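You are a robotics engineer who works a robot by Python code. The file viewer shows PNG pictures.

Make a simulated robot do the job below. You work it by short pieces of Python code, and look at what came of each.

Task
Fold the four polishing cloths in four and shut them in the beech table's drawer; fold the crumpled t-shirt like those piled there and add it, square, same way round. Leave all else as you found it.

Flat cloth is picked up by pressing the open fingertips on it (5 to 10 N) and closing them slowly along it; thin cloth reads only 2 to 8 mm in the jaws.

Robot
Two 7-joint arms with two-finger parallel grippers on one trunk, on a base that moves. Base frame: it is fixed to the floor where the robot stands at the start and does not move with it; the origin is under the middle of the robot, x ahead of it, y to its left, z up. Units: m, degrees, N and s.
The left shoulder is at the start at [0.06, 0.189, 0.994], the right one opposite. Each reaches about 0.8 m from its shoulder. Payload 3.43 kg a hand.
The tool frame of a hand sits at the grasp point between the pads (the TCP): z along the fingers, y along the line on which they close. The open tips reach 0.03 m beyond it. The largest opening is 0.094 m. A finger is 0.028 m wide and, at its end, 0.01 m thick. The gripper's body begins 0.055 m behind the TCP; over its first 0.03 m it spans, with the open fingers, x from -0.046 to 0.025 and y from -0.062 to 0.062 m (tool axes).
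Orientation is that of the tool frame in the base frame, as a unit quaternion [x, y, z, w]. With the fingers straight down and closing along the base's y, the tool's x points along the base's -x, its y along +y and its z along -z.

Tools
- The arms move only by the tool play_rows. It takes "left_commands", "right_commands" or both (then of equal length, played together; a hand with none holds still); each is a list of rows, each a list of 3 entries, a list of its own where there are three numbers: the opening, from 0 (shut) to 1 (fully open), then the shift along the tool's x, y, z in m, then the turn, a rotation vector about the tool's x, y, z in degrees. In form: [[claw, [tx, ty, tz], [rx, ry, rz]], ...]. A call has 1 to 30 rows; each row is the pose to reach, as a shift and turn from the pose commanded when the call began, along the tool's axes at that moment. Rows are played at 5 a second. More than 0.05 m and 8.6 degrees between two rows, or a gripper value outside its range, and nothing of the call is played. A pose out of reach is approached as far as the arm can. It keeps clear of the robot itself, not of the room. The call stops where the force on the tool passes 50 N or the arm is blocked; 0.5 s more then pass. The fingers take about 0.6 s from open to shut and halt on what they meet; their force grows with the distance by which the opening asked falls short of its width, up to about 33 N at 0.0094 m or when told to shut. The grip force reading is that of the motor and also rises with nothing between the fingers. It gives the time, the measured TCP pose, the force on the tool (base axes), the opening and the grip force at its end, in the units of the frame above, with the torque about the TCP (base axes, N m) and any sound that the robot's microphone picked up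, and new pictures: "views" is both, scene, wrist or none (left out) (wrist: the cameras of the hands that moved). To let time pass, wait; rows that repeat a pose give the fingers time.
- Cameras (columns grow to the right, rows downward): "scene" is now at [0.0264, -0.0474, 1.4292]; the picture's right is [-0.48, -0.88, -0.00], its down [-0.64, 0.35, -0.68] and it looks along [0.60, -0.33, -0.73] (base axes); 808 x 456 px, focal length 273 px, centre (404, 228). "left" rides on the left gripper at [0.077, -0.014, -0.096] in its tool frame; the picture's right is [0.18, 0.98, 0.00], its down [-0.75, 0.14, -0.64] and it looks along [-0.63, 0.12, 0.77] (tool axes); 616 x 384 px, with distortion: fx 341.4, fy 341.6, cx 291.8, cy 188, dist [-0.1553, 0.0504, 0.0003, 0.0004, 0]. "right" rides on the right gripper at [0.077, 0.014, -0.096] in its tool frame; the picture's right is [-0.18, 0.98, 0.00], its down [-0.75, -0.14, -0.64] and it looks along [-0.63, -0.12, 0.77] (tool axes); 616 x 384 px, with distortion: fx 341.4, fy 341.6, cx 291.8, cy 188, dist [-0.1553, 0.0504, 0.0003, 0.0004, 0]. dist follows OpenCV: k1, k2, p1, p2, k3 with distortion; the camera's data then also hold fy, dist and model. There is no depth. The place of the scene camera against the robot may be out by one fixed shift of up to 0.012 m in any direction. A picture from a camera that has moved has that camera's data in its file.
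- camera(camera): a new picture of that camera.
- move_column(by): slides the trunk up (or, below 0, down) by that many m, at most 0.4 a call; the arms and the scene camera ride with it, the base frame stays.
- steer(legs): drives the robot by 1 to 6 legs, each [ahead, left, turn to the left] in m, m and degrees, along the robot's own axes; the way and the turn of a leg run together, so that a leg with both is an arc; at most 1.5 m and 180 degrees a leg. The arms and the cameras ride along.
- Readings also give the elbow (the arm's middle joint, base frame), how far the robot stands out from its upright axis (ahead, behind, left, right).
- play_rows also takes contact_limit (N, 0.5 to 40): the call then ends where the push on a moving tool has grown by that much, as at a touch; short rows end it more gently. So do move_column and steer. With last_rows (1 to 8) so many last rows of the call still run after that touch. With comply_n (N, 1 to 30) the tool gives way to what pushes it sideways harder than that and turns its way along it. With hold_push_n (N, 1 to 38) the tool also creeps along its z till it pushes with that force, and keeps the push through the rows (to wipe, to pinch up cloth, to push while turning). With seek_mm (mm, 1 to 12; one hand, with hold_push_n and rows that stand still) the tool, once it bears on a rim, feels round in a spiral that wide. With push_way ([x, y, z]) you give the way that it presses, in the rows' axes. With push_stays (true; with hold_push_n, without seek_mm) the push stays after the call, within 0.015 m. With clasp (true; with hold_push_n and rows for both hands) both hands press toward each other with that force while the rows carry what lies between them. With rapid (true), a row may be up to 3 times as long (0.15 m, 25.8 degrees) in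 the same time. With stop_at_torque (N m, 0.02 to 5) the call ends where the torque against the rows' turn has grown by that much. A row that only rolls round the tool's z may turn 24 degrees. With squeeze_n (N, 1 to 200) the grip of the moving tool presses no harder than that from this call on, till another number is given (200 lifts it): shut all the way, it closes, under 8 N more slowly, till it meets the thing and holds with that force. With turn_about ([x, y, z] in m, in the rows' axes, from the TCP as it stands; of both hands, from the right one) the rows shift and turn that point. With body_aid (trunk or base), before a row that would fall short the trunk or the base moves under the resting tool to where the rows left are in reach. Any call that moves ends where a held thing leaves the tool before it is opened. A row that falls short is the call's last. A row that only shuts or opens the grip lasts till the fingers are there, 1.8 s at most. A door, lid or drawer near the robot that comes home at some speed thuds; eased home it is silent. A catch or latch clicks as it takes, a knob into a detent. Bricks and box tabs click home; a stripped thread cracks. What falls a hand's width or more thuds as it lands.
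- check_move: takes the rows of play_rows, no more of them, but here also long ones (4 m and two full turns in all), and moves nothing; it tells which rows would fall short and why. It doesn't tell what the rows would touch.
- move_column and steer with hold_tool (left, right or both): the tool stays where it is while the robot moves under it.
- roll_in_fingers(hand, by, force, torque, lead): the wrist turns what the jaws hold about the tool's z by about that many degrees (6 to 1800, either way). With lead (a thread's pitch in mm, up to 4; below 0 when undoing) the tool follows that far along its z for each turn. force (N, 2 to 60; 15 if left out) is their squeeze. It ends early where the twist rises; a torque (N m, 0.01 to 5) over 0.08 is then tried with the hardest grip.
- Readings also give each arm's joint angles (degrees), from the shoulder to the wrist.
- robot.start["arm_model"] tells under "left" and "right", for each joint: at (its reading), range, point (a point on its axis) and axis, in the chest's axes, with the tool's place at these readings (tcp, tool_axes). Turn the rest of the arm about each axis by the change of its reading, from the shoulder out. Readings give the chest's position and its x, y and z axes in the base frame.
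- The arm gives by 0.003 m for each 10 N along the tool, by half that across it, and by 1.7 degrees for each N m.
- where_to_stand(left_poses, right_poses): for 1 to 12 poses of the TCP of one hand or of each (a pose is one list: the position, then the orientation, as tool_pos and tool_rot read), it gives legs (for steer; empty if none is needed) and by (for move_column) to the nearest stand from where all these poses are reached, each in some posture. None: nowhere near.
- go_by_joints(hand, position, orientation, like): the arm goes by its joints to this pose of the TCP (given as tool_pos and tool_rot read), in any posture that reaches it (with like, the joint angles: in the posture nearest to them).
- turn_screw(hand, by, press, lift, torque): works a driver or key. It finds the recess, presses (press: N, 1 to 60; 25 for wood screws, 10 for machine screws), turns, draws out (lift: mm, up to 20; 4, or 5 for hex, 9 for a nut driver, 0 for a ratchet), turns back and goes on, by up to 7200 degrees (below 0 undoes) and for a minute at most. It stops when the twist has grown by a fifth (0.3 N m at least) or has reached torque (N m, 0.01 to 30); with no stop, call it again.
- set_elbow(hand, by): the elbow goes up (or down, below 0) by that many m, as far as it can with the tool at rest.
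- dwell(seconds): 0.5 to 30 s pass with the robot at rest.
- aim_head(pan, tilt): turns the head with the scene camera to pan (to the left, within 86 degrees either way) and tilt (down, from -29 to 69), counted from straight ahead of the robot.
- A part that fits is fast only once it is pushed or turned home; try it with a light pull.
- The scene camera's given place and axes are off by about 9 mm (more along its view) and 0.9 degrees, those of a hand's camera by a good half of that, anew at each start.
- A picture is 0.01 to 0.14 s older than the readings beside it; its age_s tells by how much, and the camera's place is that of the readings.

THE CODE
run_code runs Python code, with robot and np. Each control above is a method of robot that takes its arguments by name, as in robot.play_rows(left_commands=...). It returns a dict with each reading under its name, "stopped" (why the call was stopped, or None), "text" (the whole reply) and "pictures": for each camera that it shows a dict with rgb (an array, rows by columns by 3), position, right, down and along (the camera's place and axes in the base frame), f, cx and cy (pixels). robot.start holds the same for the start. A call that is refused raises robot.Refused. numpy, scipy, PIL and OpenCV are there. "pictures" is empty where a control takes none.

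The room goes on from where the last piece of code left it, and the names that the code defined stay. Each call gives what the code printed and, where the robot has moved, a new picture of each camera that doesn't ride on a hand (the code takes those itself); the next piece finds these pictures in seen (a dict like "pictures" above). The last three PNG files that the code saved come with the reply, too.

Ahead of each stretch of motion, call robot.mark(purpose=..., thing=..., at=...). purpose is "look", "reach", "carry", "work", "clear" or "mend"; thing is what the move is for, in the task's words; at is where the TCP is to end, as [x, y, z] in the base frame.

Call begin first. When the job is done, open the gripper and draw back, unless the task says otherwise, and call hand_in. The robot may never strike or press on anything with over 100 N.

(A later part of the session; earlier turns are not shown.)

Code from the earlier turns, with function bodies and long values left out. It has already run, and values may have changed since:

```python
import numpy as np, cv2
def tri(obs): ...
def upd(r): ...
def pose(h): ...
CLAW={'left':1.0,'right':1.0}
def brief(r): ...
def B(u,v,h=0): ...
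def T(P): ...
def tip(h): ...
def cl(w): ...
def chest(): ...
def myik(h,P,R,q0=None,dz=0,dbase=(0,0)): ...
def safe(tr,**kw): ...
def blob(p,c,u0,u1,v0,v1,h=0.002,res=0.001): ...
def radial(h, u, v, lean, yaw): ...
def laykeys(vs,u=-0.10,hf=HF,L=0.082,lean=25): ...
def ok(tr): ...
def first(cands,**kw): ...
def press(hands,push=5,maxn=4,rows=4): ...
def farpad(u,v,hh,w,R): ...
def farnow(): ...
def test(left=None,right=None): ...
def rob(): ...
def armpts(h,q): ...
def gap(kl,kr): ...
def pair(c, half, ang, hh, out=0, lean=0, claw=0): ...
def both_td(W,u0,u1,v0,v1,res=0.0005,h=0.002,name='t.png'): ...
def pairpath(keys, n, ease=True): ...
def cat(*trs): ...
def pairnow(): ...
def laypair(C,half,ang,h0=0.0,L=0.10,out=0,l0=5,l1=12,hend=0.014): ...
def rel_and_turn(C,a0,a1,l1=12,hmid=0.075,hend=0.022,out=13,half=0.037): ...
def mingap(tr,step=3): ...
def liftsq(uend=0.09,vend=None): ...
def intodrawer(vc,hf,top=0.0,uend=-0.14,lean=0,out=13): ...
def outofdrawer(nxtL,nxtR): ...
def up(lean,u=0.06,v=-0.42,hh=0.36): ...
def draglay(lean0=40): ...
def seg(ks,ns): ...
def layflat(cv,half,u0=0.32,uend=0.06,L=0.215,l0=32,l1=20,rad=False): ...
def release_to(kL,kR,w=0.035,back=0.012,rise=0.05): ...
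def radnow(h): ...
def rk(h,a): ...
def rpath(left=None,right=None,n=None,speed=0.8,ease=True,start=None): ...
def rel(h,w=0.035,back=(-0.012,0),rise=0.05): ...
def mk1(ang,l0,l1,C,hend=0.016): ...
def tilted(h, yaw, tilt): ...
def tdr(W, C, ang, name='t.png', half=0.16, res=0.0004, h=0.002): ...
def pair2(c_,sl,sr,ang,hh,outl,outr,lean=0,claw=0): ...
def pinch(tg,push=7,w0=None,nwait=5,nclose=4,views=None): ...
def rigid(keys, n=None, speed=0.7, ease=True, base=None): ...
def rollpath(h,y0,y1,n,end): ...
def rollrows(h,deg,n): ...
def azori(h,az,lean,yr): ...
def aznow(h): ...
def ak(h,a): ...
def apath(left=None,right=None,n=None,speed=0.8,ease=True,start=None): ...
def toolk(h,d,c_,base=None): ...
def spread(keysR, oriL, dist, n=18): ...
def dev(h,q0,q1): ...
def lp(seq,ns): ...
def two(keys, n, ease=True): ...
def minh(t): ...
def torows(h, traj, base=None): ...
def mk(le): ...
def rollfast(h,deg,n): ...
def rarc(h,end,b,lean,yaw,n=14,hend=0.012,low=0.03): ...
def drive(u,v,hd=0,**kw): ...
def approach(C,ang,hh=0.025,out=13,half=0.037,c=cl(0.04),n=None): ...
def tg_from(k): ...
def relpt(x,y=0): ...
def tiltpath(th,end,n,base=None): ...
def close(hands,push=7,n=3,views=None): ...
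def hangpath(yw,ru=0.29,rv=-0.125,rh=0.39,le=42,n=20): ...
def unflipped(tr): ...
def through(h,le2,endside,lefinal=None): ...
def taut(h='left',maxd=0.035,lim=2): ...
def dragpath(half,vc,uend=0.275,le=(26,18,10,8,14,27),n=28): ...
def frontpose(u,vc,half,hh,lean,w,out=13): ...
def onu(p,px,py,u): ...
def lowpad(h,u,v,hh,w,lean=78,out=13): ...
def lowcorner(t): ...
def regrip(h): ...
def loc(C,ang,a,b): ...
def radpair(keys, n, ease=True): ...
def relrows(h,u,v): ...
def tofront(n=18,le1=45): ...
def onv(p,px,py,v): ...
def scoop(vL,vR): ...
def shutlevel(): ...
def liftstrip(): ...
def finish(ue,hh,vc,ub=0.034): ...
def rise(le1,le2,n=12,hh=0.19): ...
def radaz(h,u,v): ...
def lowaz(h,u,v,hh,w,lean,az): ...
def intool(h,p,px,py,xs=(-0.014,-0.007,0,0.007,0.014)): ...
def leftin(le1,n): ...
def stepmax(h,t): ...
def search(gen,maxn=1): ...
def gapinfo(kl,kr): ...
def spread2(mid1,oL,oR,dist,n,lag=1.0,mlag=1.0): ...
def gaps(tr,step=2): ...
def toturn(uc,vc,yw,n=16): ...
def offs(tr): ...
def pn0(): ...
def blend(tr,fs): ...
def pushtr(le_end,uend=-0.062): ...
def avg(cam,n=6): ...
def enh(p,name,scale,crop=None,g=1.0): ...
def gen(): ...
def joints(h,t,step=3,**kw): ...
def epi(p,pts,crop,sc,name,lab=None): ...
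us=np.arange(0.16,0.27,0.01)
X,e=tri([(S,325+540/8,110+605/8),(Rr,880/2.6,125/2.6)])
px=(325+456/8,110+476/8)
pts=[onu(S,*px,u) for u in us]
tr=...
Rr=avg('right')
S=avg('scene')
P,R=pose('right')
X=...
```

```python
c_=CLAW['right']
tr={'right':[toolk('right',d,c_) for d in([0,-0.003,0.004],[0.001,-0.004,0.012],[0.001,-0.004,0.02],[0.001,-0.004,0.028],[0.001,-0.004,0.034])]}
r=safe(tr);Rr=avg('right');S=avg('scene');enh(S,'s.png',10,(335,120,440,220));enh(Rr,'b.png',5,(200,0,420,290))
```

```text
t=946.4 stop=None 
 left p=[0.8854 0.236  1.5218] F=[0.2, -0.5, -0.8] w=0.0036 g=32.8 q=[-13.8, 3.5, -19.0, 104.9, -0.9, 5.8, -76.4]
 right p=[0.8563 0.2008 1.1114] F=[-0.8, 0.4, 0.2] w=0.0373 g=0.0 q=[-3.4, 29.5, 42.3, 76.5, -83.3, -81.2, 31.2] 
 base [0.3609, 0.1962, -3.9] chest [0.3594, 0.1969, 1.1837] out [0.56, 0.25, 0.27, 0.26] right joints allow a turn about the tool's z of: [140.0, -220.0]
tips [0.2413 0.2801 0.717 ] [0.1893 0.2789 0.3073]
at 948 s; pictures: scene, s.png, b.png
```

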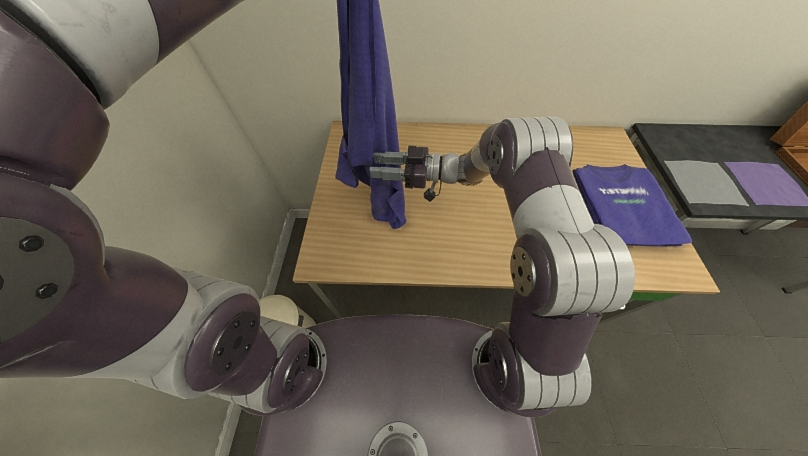

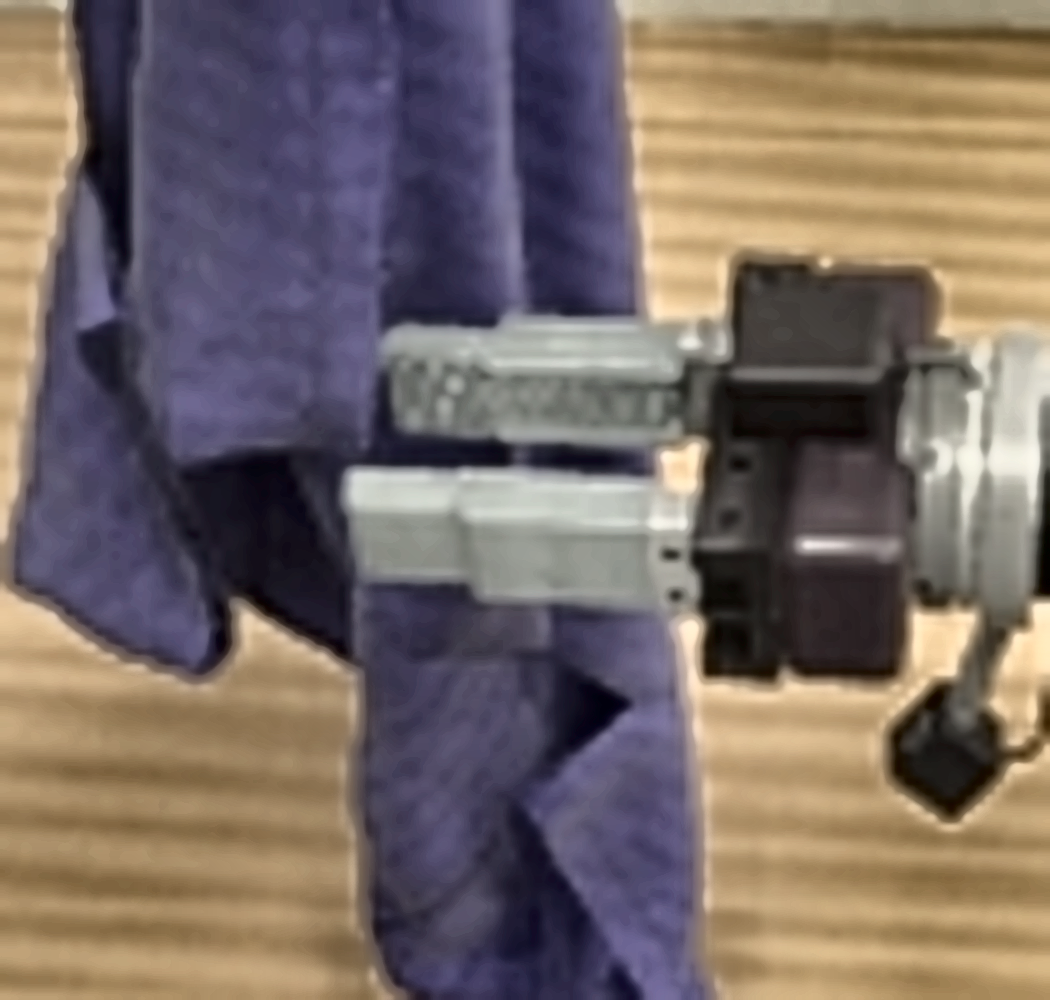

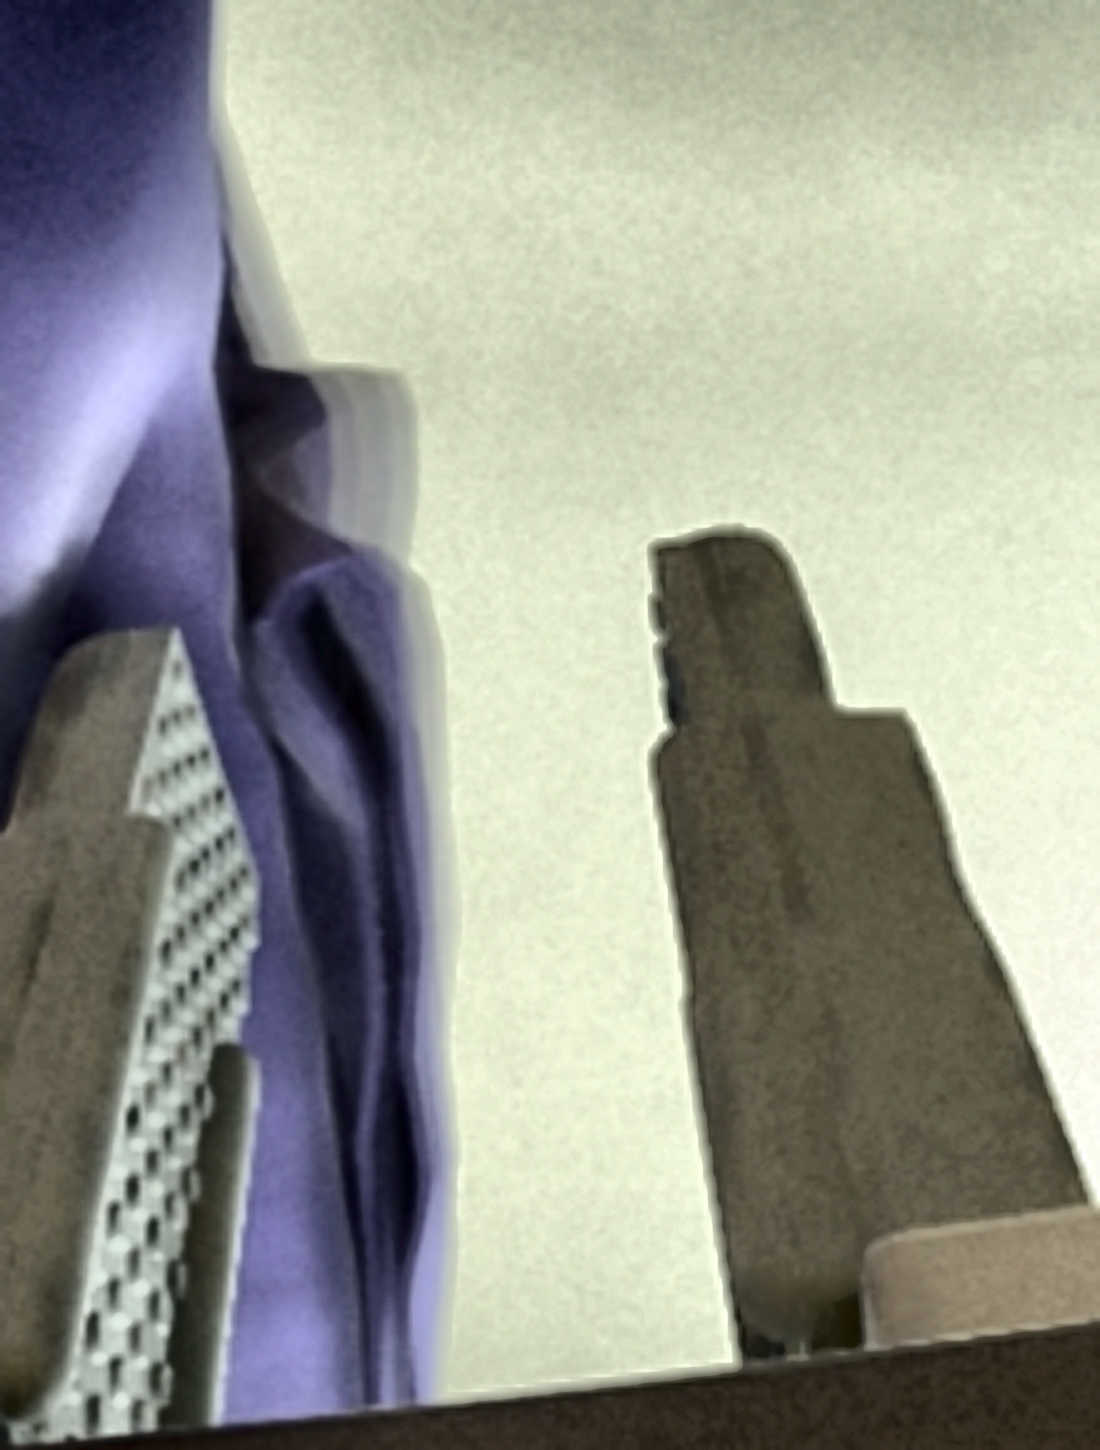

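```python
cc=cl(0.04)
tr=apath(right=[[0.178,0.268,0.296,84,86,-90,cc],[0.163,0.264,0.272,84,86,-90,cc],[0.160,0.277,0.268,86,86,-90,cc],[0.188,0.277,0.272,88,86,-90,cc]],n=12,ease=False)
r=safe(tr);r=upd(robot.dwell(seconds=0.8));Rr=avg('right',2);S=avg('scene',2);enh(S,'s.png',10,(335,120,440,220));enh(Rr,'b.png',4,(200,0,420,290))
```

```text
t=950.4 stop=None 
 left p=[0.8856 0.236  1.5218] F=[0.1, -0.6, -0.7] w=0.0036 g=33.3 q=[-13.8, 3.5, -19.0, 104.9, -1.0, 5.8, -76.4]
 right p=[0.857  0.1993 1.0754] F=[-0.9, 0.5, 0.0] w=0.0373 g=0.2 q=[-2.9, 37.5, 41.3, 70.9, -86.8, -83.6, 30.3] 
 base [0.3609, 0.1962, -3.9] chest [0.3597, 0.1968, 1.1837] out [0.56, 0.25, 0.27, 0.26] right joints allow a turn about the tool's z of: [140.0, -220.0]
tips [0.2415 0.2802 0.717 ] [0.1882 0.2776 0.2714]
at 951 s; pictures: scene, s.png, b.png
```

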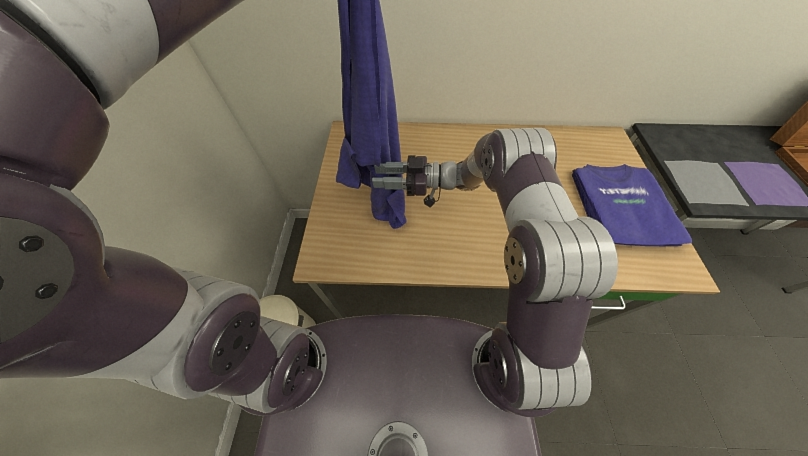

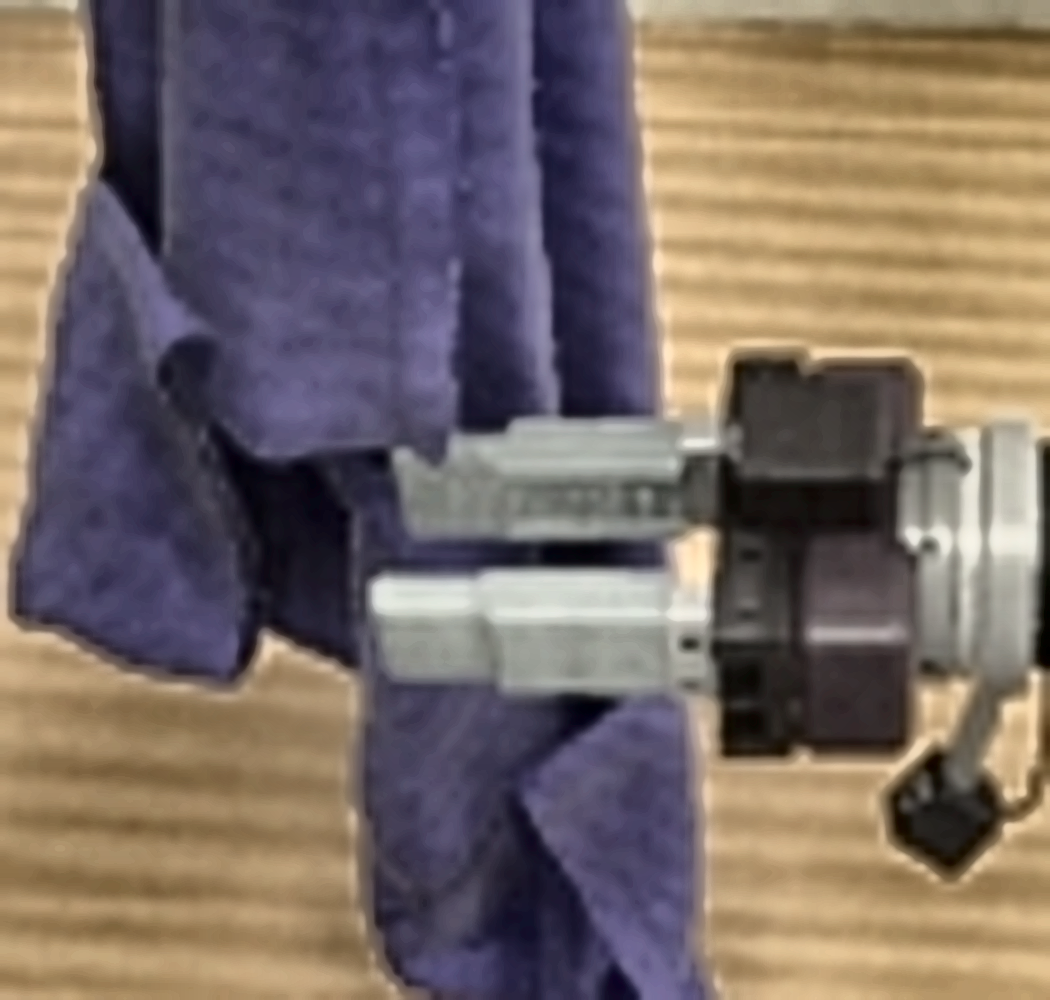

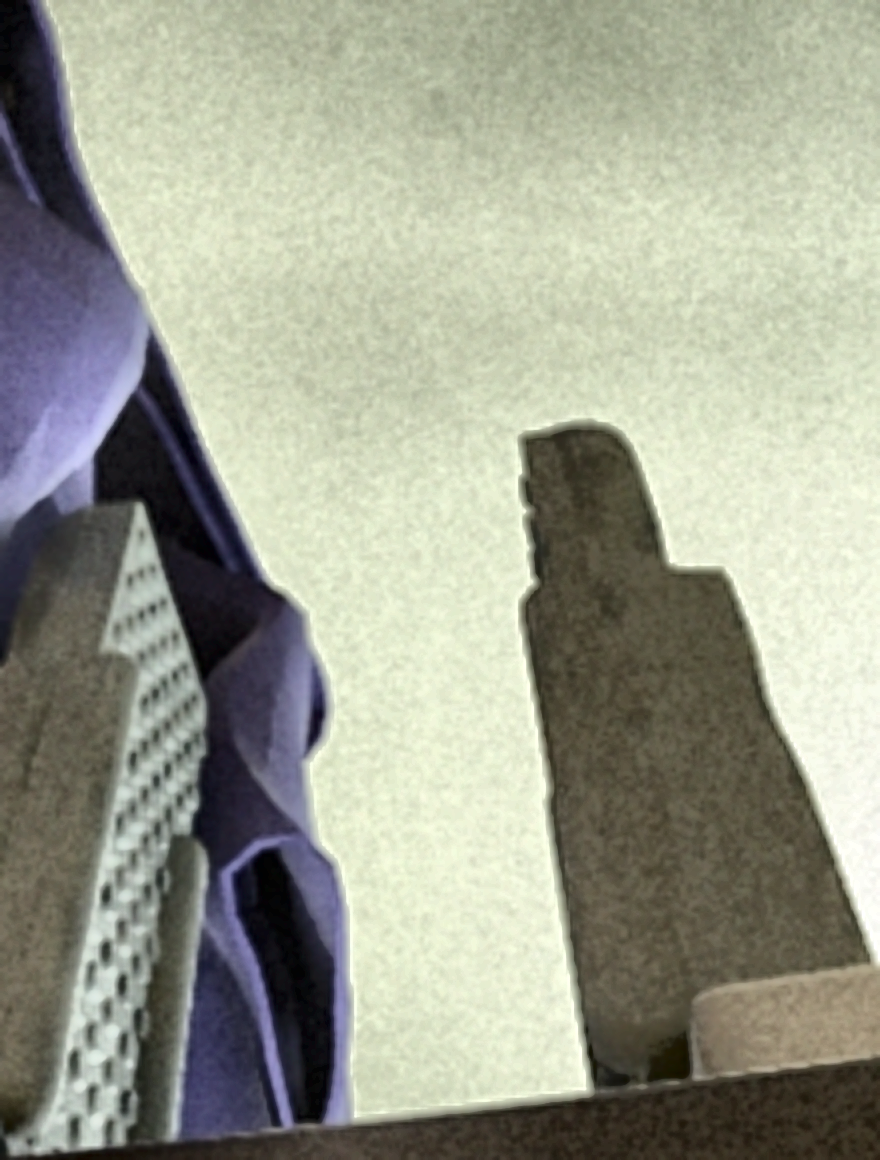

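```python
P,R=pose('right')
for x,y in[(222,880),(335,870),(275,835),(205,920)]:
    X=onv(Rr,200+x/4,y/4,0.263);print((x,y),X,R.T@(B(*X)-P))
tr=apath(right=[[0.195,0.281,0.276,88,86,-90,cc],[0.196,0.282,0.29,88,86,-90,cc],[0.194,0.283,0.309,88,86,-90,cc]],n=7,ease=False)
r=safe(tr);Rr=avg('right',2);S=avg('scene',2);enh(S,'s.png',10,(335,120,440,220));enh(Rr,'b.png',4,(200,0,420,290))
```

```text
(222, 880) [0.2068 0.263  0.3004] [-0.0278 -0.0192  0.0141]
(335, 870) [0.1938 0.263  0.3008] [-0.0281 -0.0063  0.0136]
(275, 835) [0.1993 0.263  0.2948] [-0.0222 -0.0118  0.0142]
(205, 920) [0.2103 0.263  0.3062] [-0.0335 -0.0228  0.0139]
t=953.1 stop=None 
 left p=[0.8853 0.2361 1.5219] F=[0.2, -0.7, -0.6] w=0.0036 g=32.9 q=[-13.8, 3.5, -19.0, 104.9, -1.0, 5.8, -76.4]
 right p=[0.8632 0.2047 1.1133] F=[-0.8, 0.3, -0.2] w=0.0373 g=0.1 q=[-3.6, 33.7, 39.1, 72.2, -87.1, -83.2, 35.1] 
 base [0.3609, 0.1962, -3.9] chest [0.3594, 0.1969, 1.1837] out [0.56, 0.25, 0.27, 0.26] right joints allow a turn about the tool's z of: [140.0, -220.0]
tips [0.2412 0.2802 0.7171] [0.1936 0.2835 0.3092]
at 954 s; pictures: scene, s.png, b.png
```

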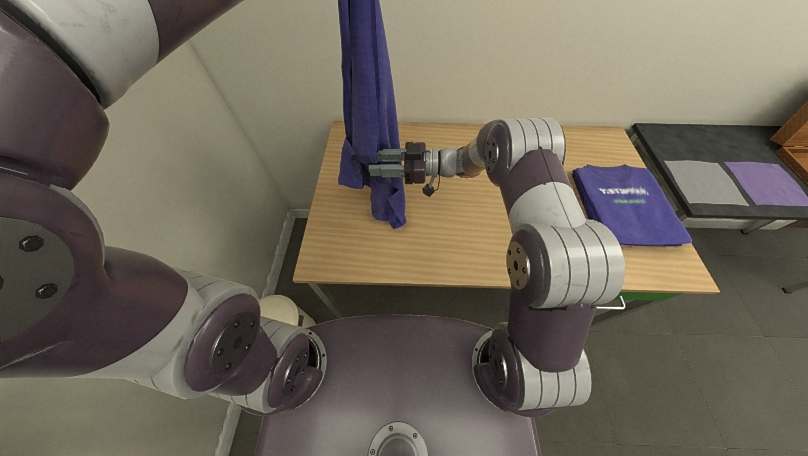

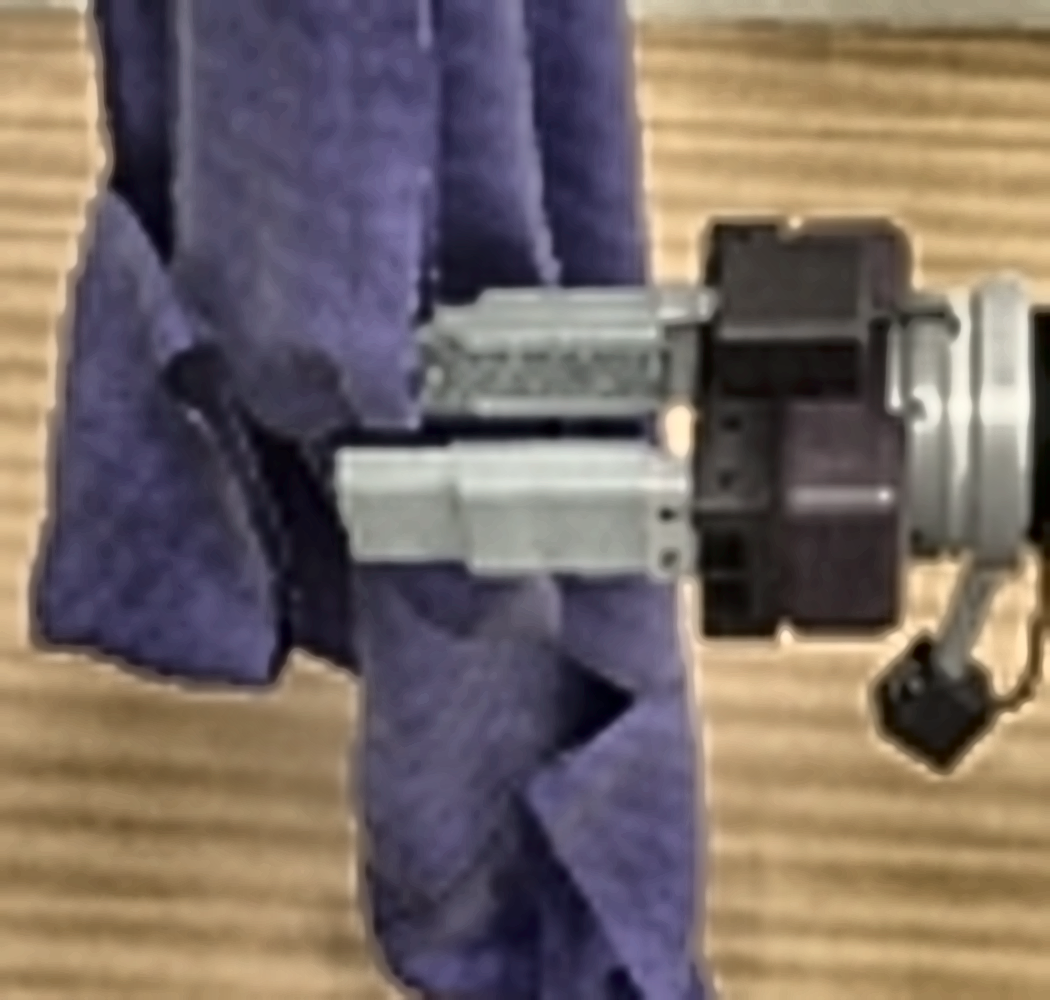

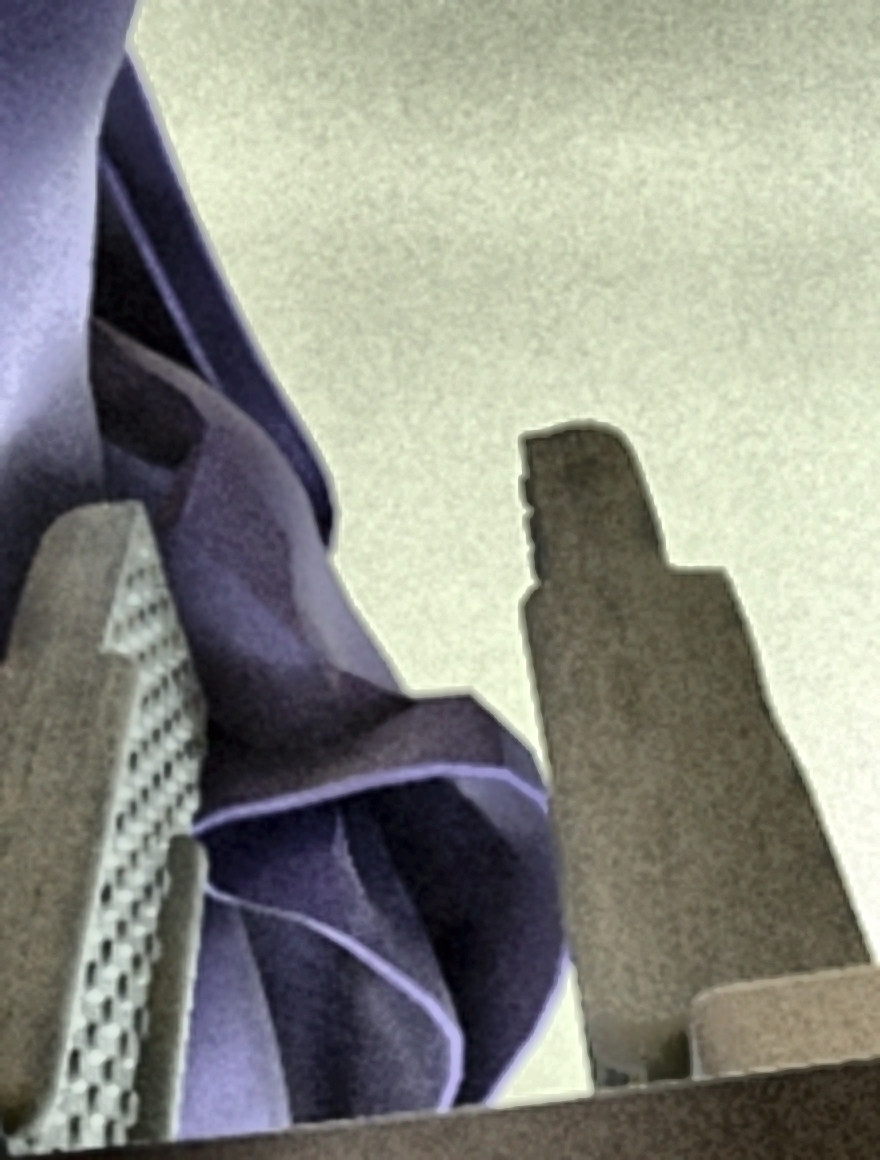

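```python
tr=apath(right=[[0.194,0.283,0.275,88,86,-90,cc],[0.218,0.284,0.268,90,86,-90,cl(0.07)]],n=8,ease=False)
r=safe(tr);r=upd(robot.dwell(seconds=1.0));Rr=avg('right',2);S=avg('scene',2);enh(S,'s.png',10,(335,120,440,220));enh(Rr,'b.png',4,(180,0,440,290))
```

```text
t=955.7 stop=None 
 left p=[0.8855 0.2361 1.5218] F=[0.4, -0.7, -0.8] w=0.0036 g=33.2 q=[-13.8, 3.5, -19.0, 104.9, -1.0, 5.8, -76.3]
 right p=[0.8887 0.2024 1.0718] F=[-0.7, 0.4, 0.2] w=0.0686 g=0.1 q=[-3.3, 45.8, 35.5, 62.3, -88.7, -84.3, 36.1] 
 base [0.3609, 0.1962, -3.9] chest [0.3598, 0.1968, 1.1837] out [0.58, 0.25, 0.27, 0.26] right joints allow a turn about the tool's z of: [140.0, -230.0]
tips [0.2414 0.2803 0.717 ] [0.2184 0.2835 0.2678]
at 957 s; pictures: scene, s.png, b.png
```

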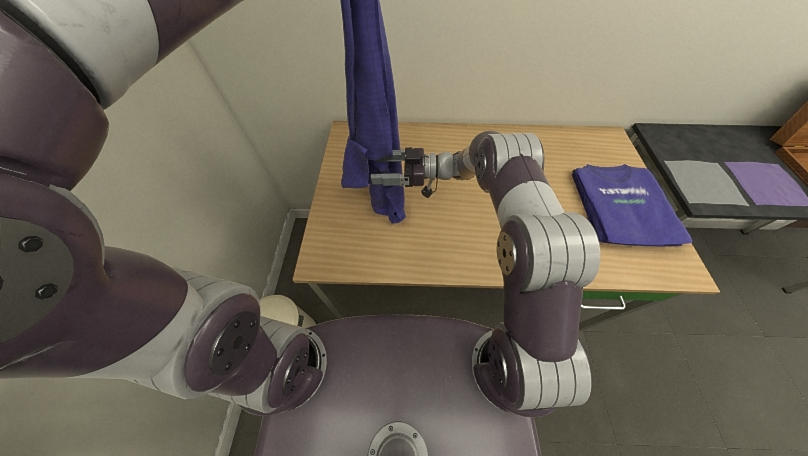

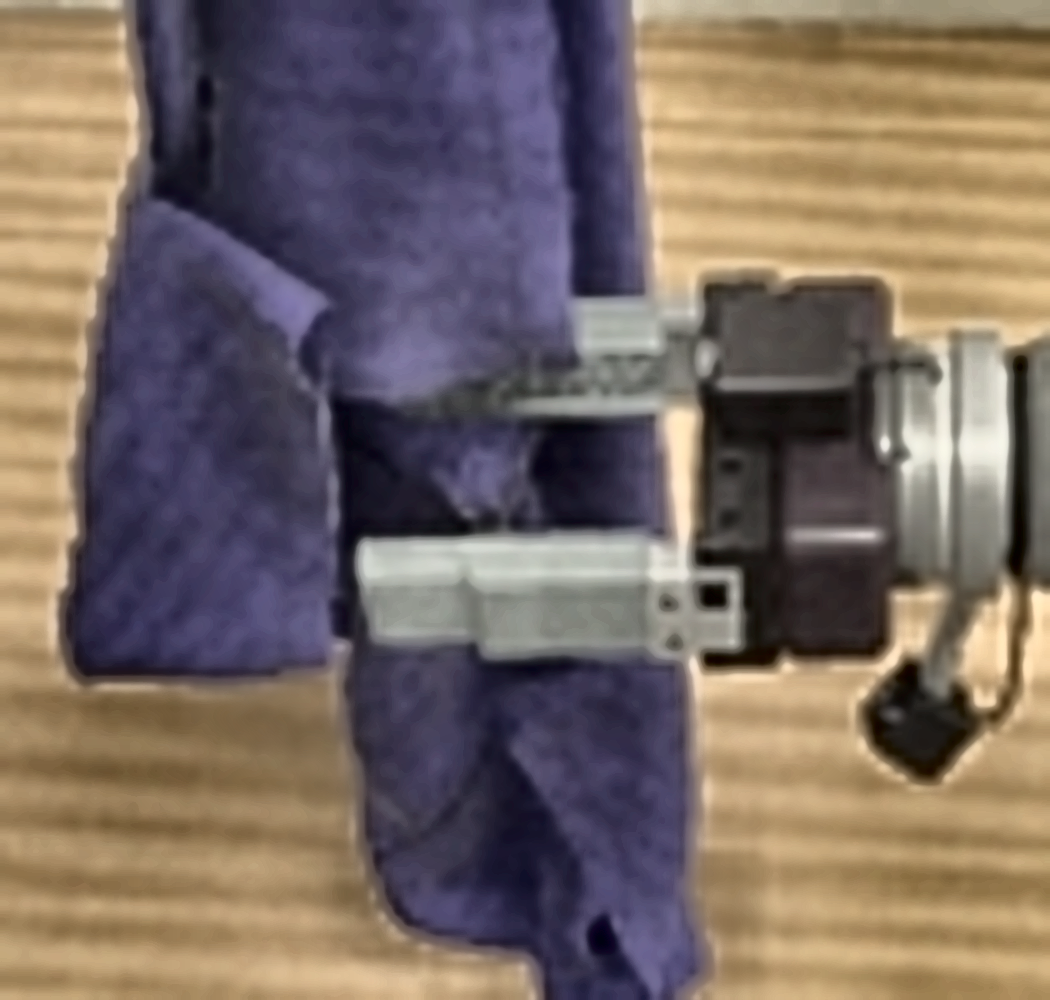

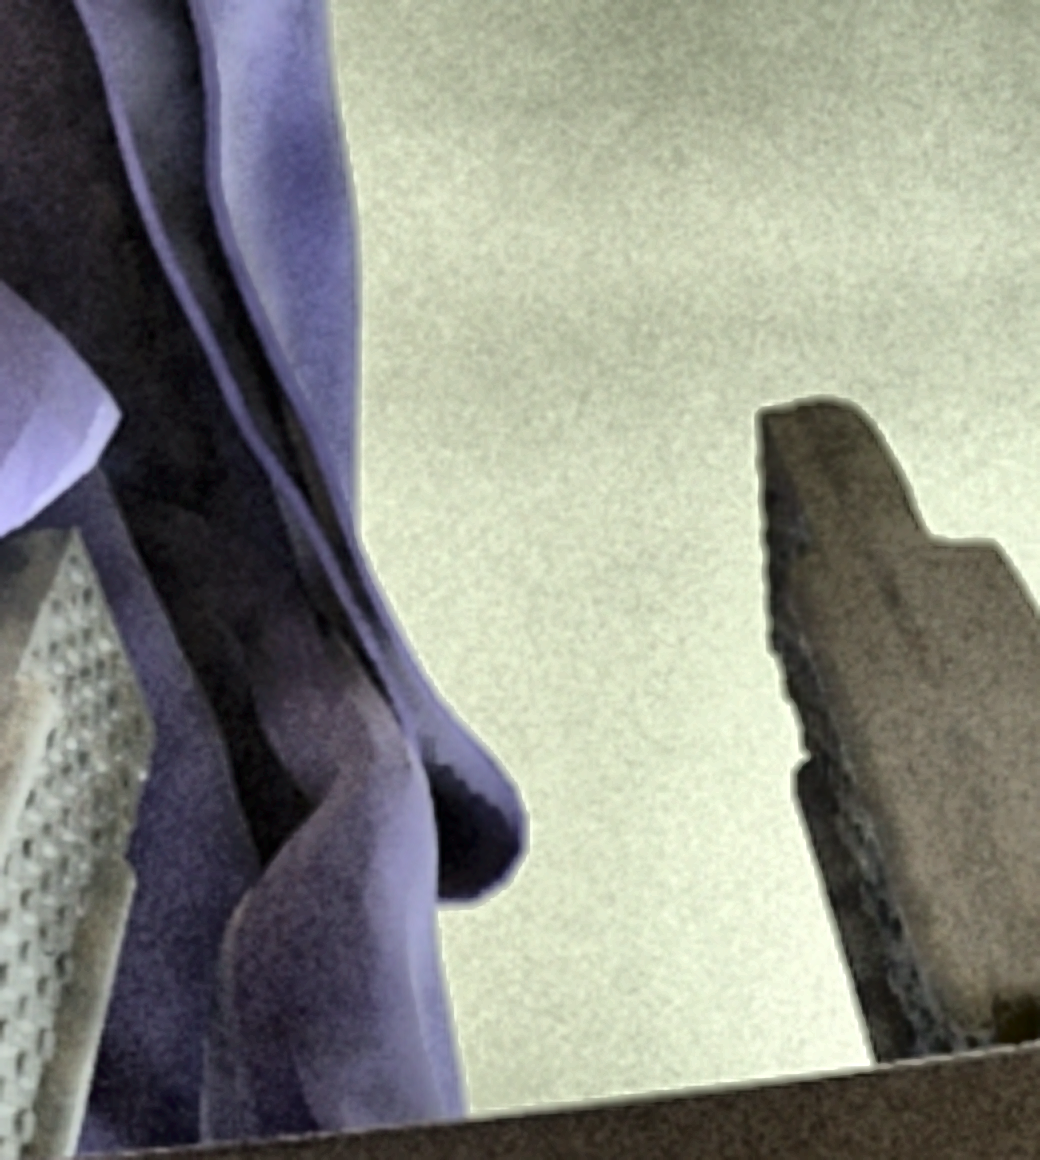

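```python
c7=cl(0.07)
tr=apath(right=[[0.225,0.277,0.28,90,86,-90,c7],[0.225,0.268,0.306,90,86,-90,c7]],n=6,ease=False)
r=safe(tr);Rr=avg('right',2);S=avg('scene',2);enh(S,'s.png',10,(335,120,440,220));enh(Rr,'b.png',4,(180,0,440,290))
```

```text
t=958.5 stop=None 
 left p=[0.8853 0.2359 1.5219] F=[0.2, -0.6, -0.6] w=0.0036 g=32.9 q=[-13.8, 3.5, -19.0, 104.9, -1.0, 5.8, -76.3]
 right p=[0.8946 0.1859 1.1109] F=[-0.7, 0.5, -0.2] w=0.0686 g=0.0 q=[-1.3, 41.8, 33.5, 63.7, -91.3, -85.3, 41.0] 
 base [0.3609, 0.1962, -3.9] chest [0.3595, 0.1967, 1.1837] out [0.59, 0.25, 0.27, 0.26] right joints allow a turn about the tool's z of: [130.0, -230.0]
tips [0.2412 0.28   0.7171] [0.2256 0.2675 0.3066]
at 959 s; pictures: scene, s.png, b.png
```

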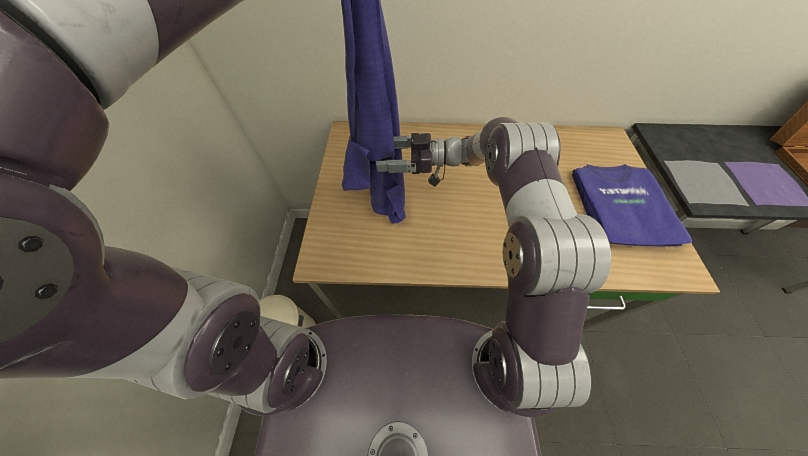

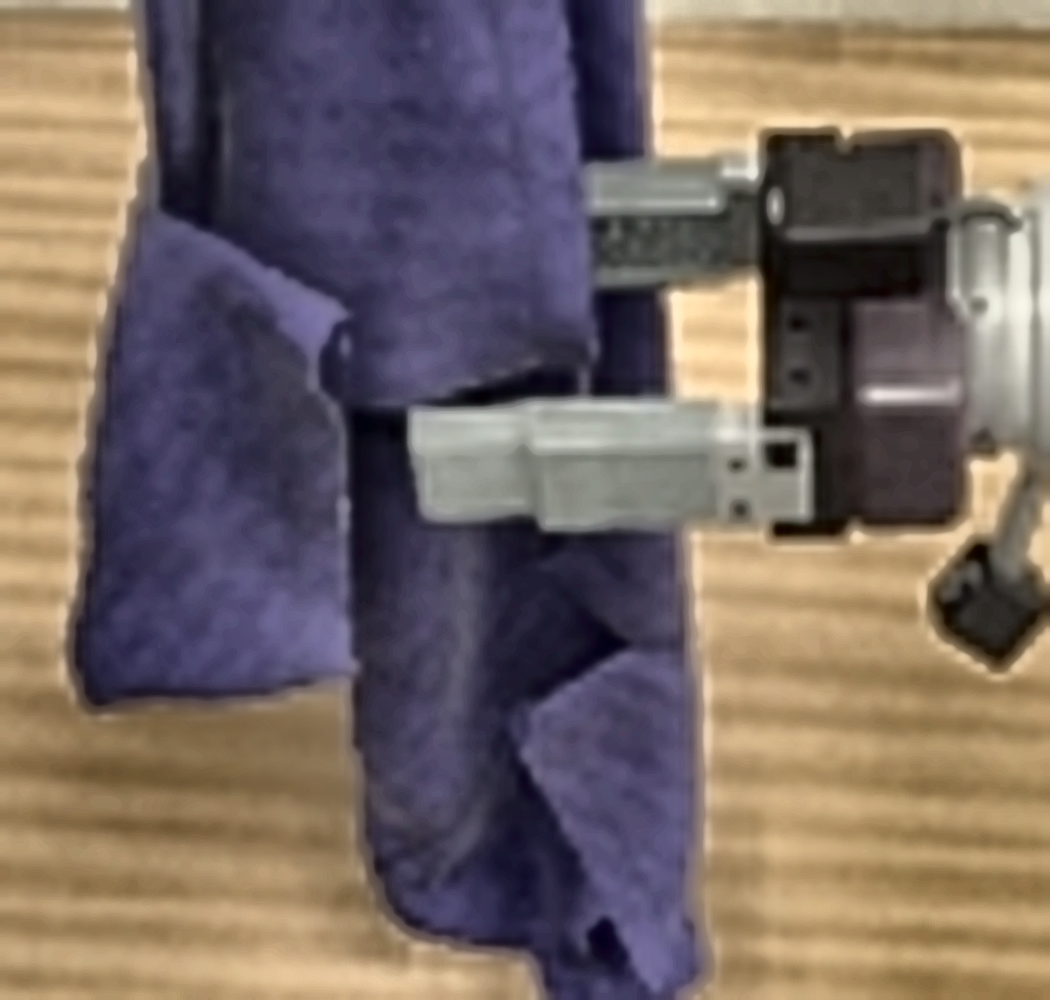

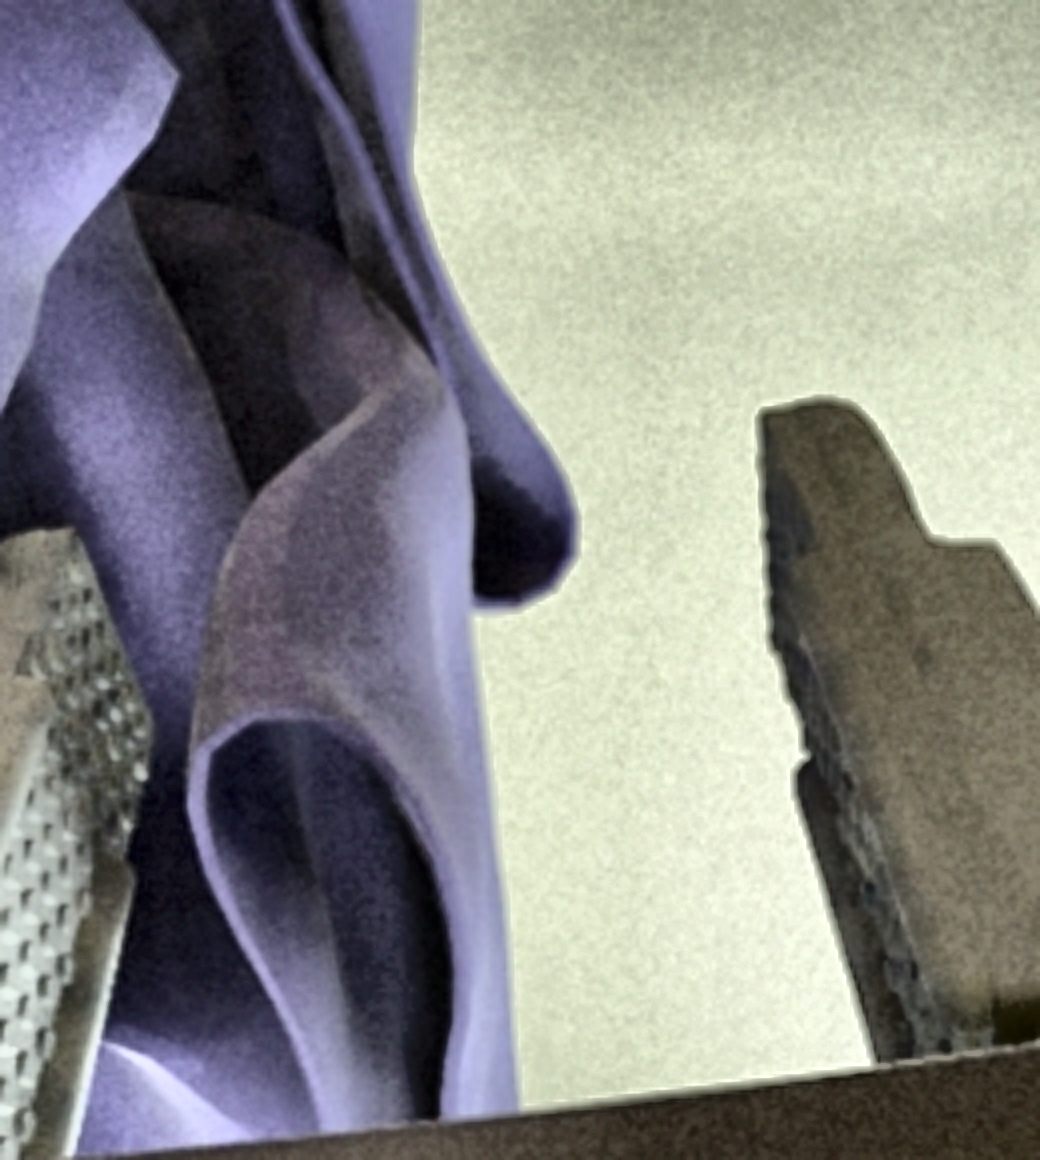

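```python
tr={'right':[toolk('right',d,c_) for d,c_ in(([0,-0.002,-0.005],cl(0.062)),([0,-0.005,-0.010],cl(0.052)),([0,-0.008,-0.013],cl(0.04)),([0,-0.008,-0.014],cl(0.022)),([0,-0.008,-0.014],cl(0.01)),([0.0003,-0.008,-0.014],0),([0.0006,-0.008,-0.014],0),([0.0006,-0.008,-0.014],0))]}
r=safe(tr)
if r['right_finger_force']<25: r=regrip('right')
Rr=avg('right',2);S=avg('scene',2);enh(S,'s.png',10,(335,120,440,220));enh(Rr,'b.png',4,(180,0,440,290))
print(np.linalg.norm(tip('left')-tip('right')))
```

```text
t=966.0 stop=None 
 left p=[0.8854 0.236  1.5219] F=[0.2, -0.6, -0.7] w=0.0036 g=33.2 q=[-13.8, 3.5, -19.0, 104.9, -1.0, 5.8, -76.3]
 right p=[0.9012 0.1715 1.1116] F=[-0.8, 0.4, -0.1] w=0.0073 g=6.0 q=[0.4, 43.4, 32.2, 62.0, -92.7, -86.5, 42.6] 
 base [0.3609, 0.1962, -3.9] chest [0.3596, 0.1967, 1.1837] out [0.59, 0.25, 0.27, 0.26] right joints allow a turn about the tool's z of: [130.0, -230.0]
tips [0.2413 0.2801 0.7171] [0.2333 0.2537 0.3073]
t=971.8 stop=None 
 left p=[0.8854 0.236  1.5219] F=[0.2, -0.6, -0.8] w=0.0036 g=32.9 q=[-13.8, 3.5, -19.0, 104.9, -1.0, 5.8, -76.3]
 right p=[0.9011 0.1714 1.1107] F=[-0.7, 0.2, 0.1] w=0.0073 g=6.3 q=[0.4, 43.6, 32.2, 61.9, -92.7, -86.5, 42.6] 
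 base [0.3609, 0.1962, -3.9] chest [0.3596, 0.1967, 1.1837] out [0.59, 0.25, 0.27, 0.26] right joints allow a turn about the tool's z of: [130.0, -230.0]
0.41166332468720535
at 972 s; pictures: scene, s.png, b.png
```

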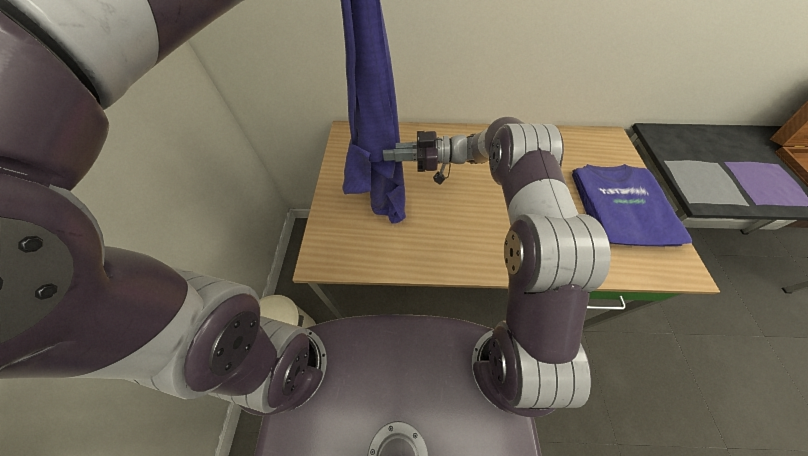

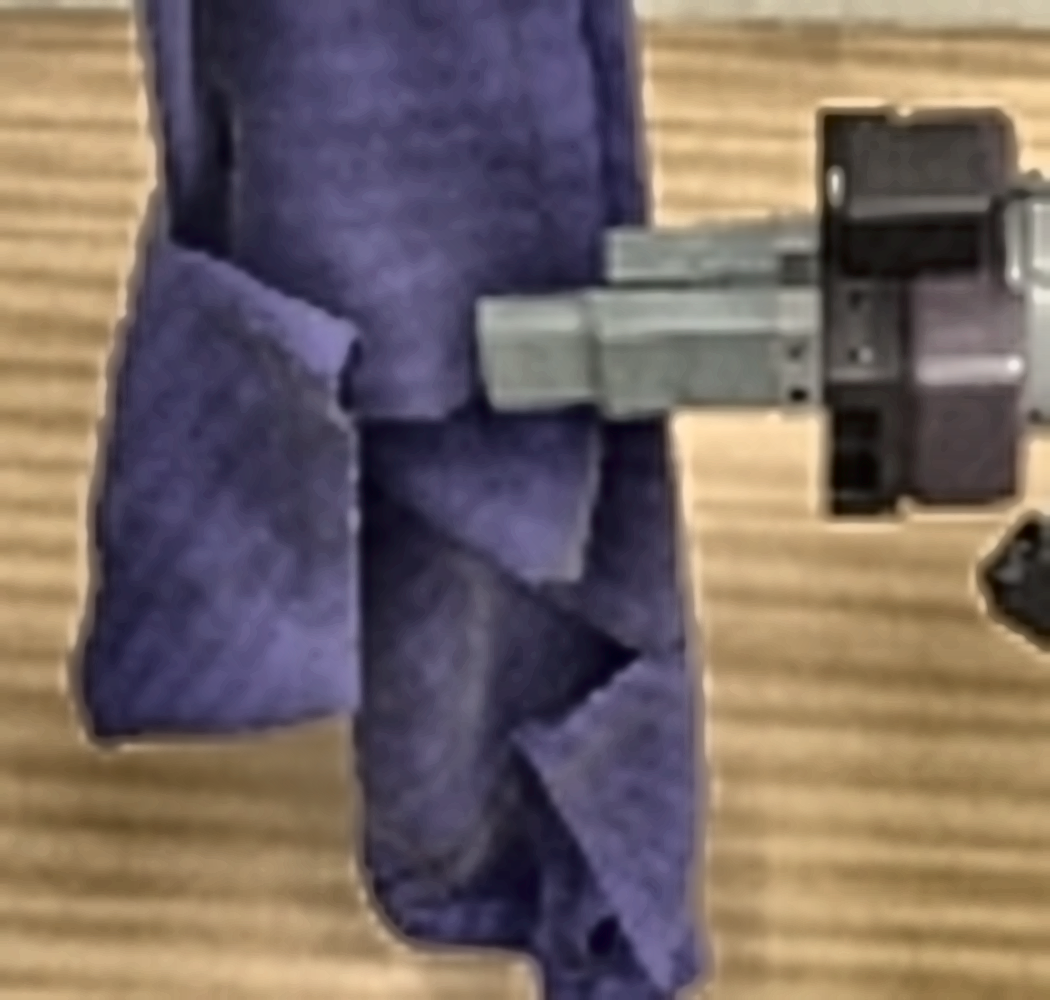

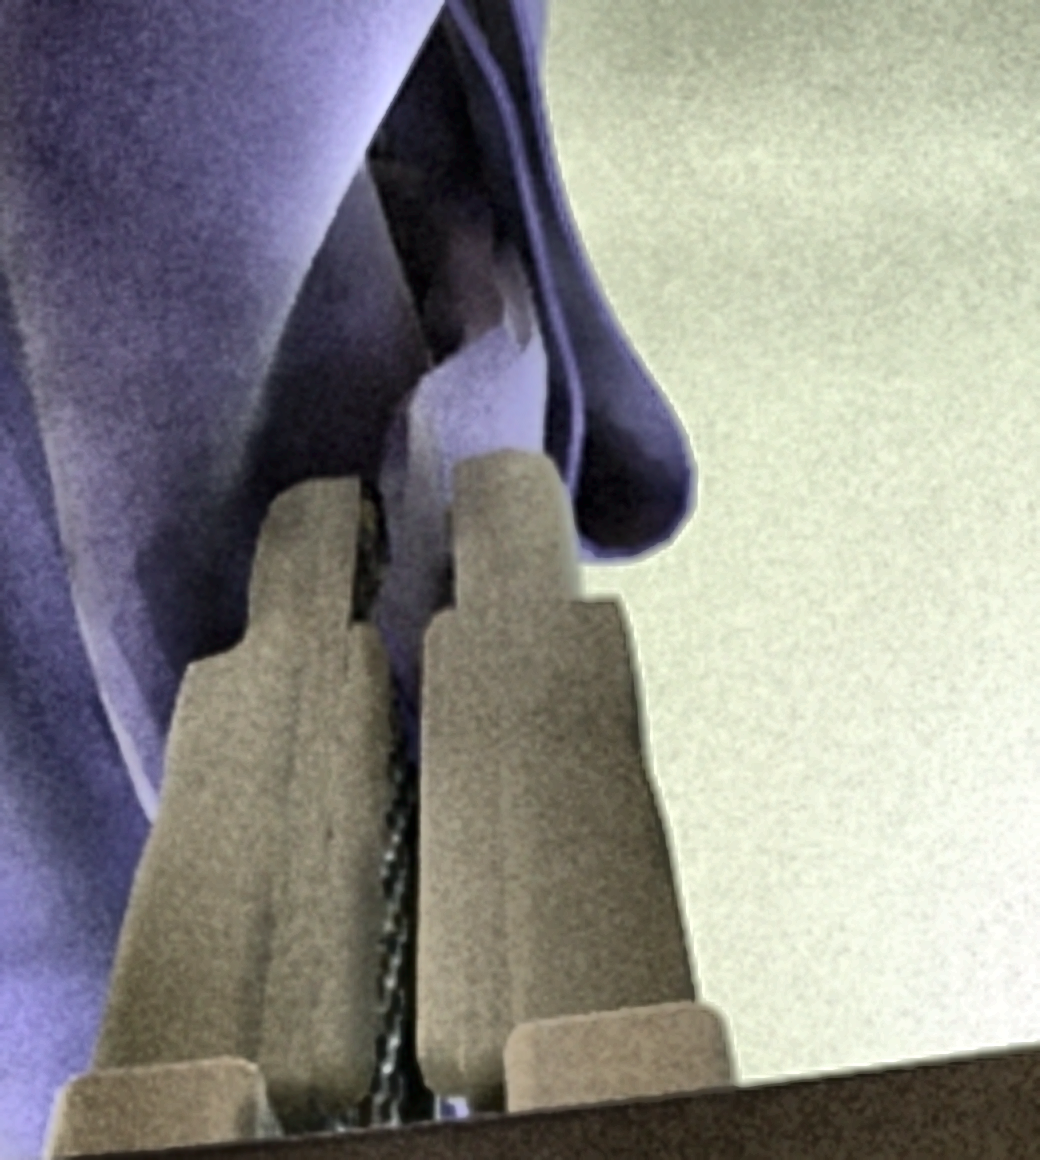

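```python
r=upd(robot.play_rows(right_commands=[[0,[0,0,0],[0,0,0]]]*2,squeeze_n=200));brief(r)
```

```text
t=972.4 stop=None 
 left p=[0.8854 0.2359 1.5219] F=[0.1, -0.6, -0.7] w=0.0036 g=32.7 q=[-13.8, 3.5, -19.0, 104.9, -1.0, 5.8, -76.3]
 right p=[0.9011 0.1714 1.1107] F=[-0.7, 0.3, 0.1] w=0.0073 g=6.0 q=[0.4, 43.6, 32.2, 61.9, -92.7, -86.5, 42.6] 
 base [0.3609, 0.1962, -3.9] chest [0.3596, 0.1967, 1.1837] out [0.59, 0.25, 0.27, 0.26] right joints allow a turn about the tool's z of: [130.0, -230.0]
at 972 s; pictures: scene
```

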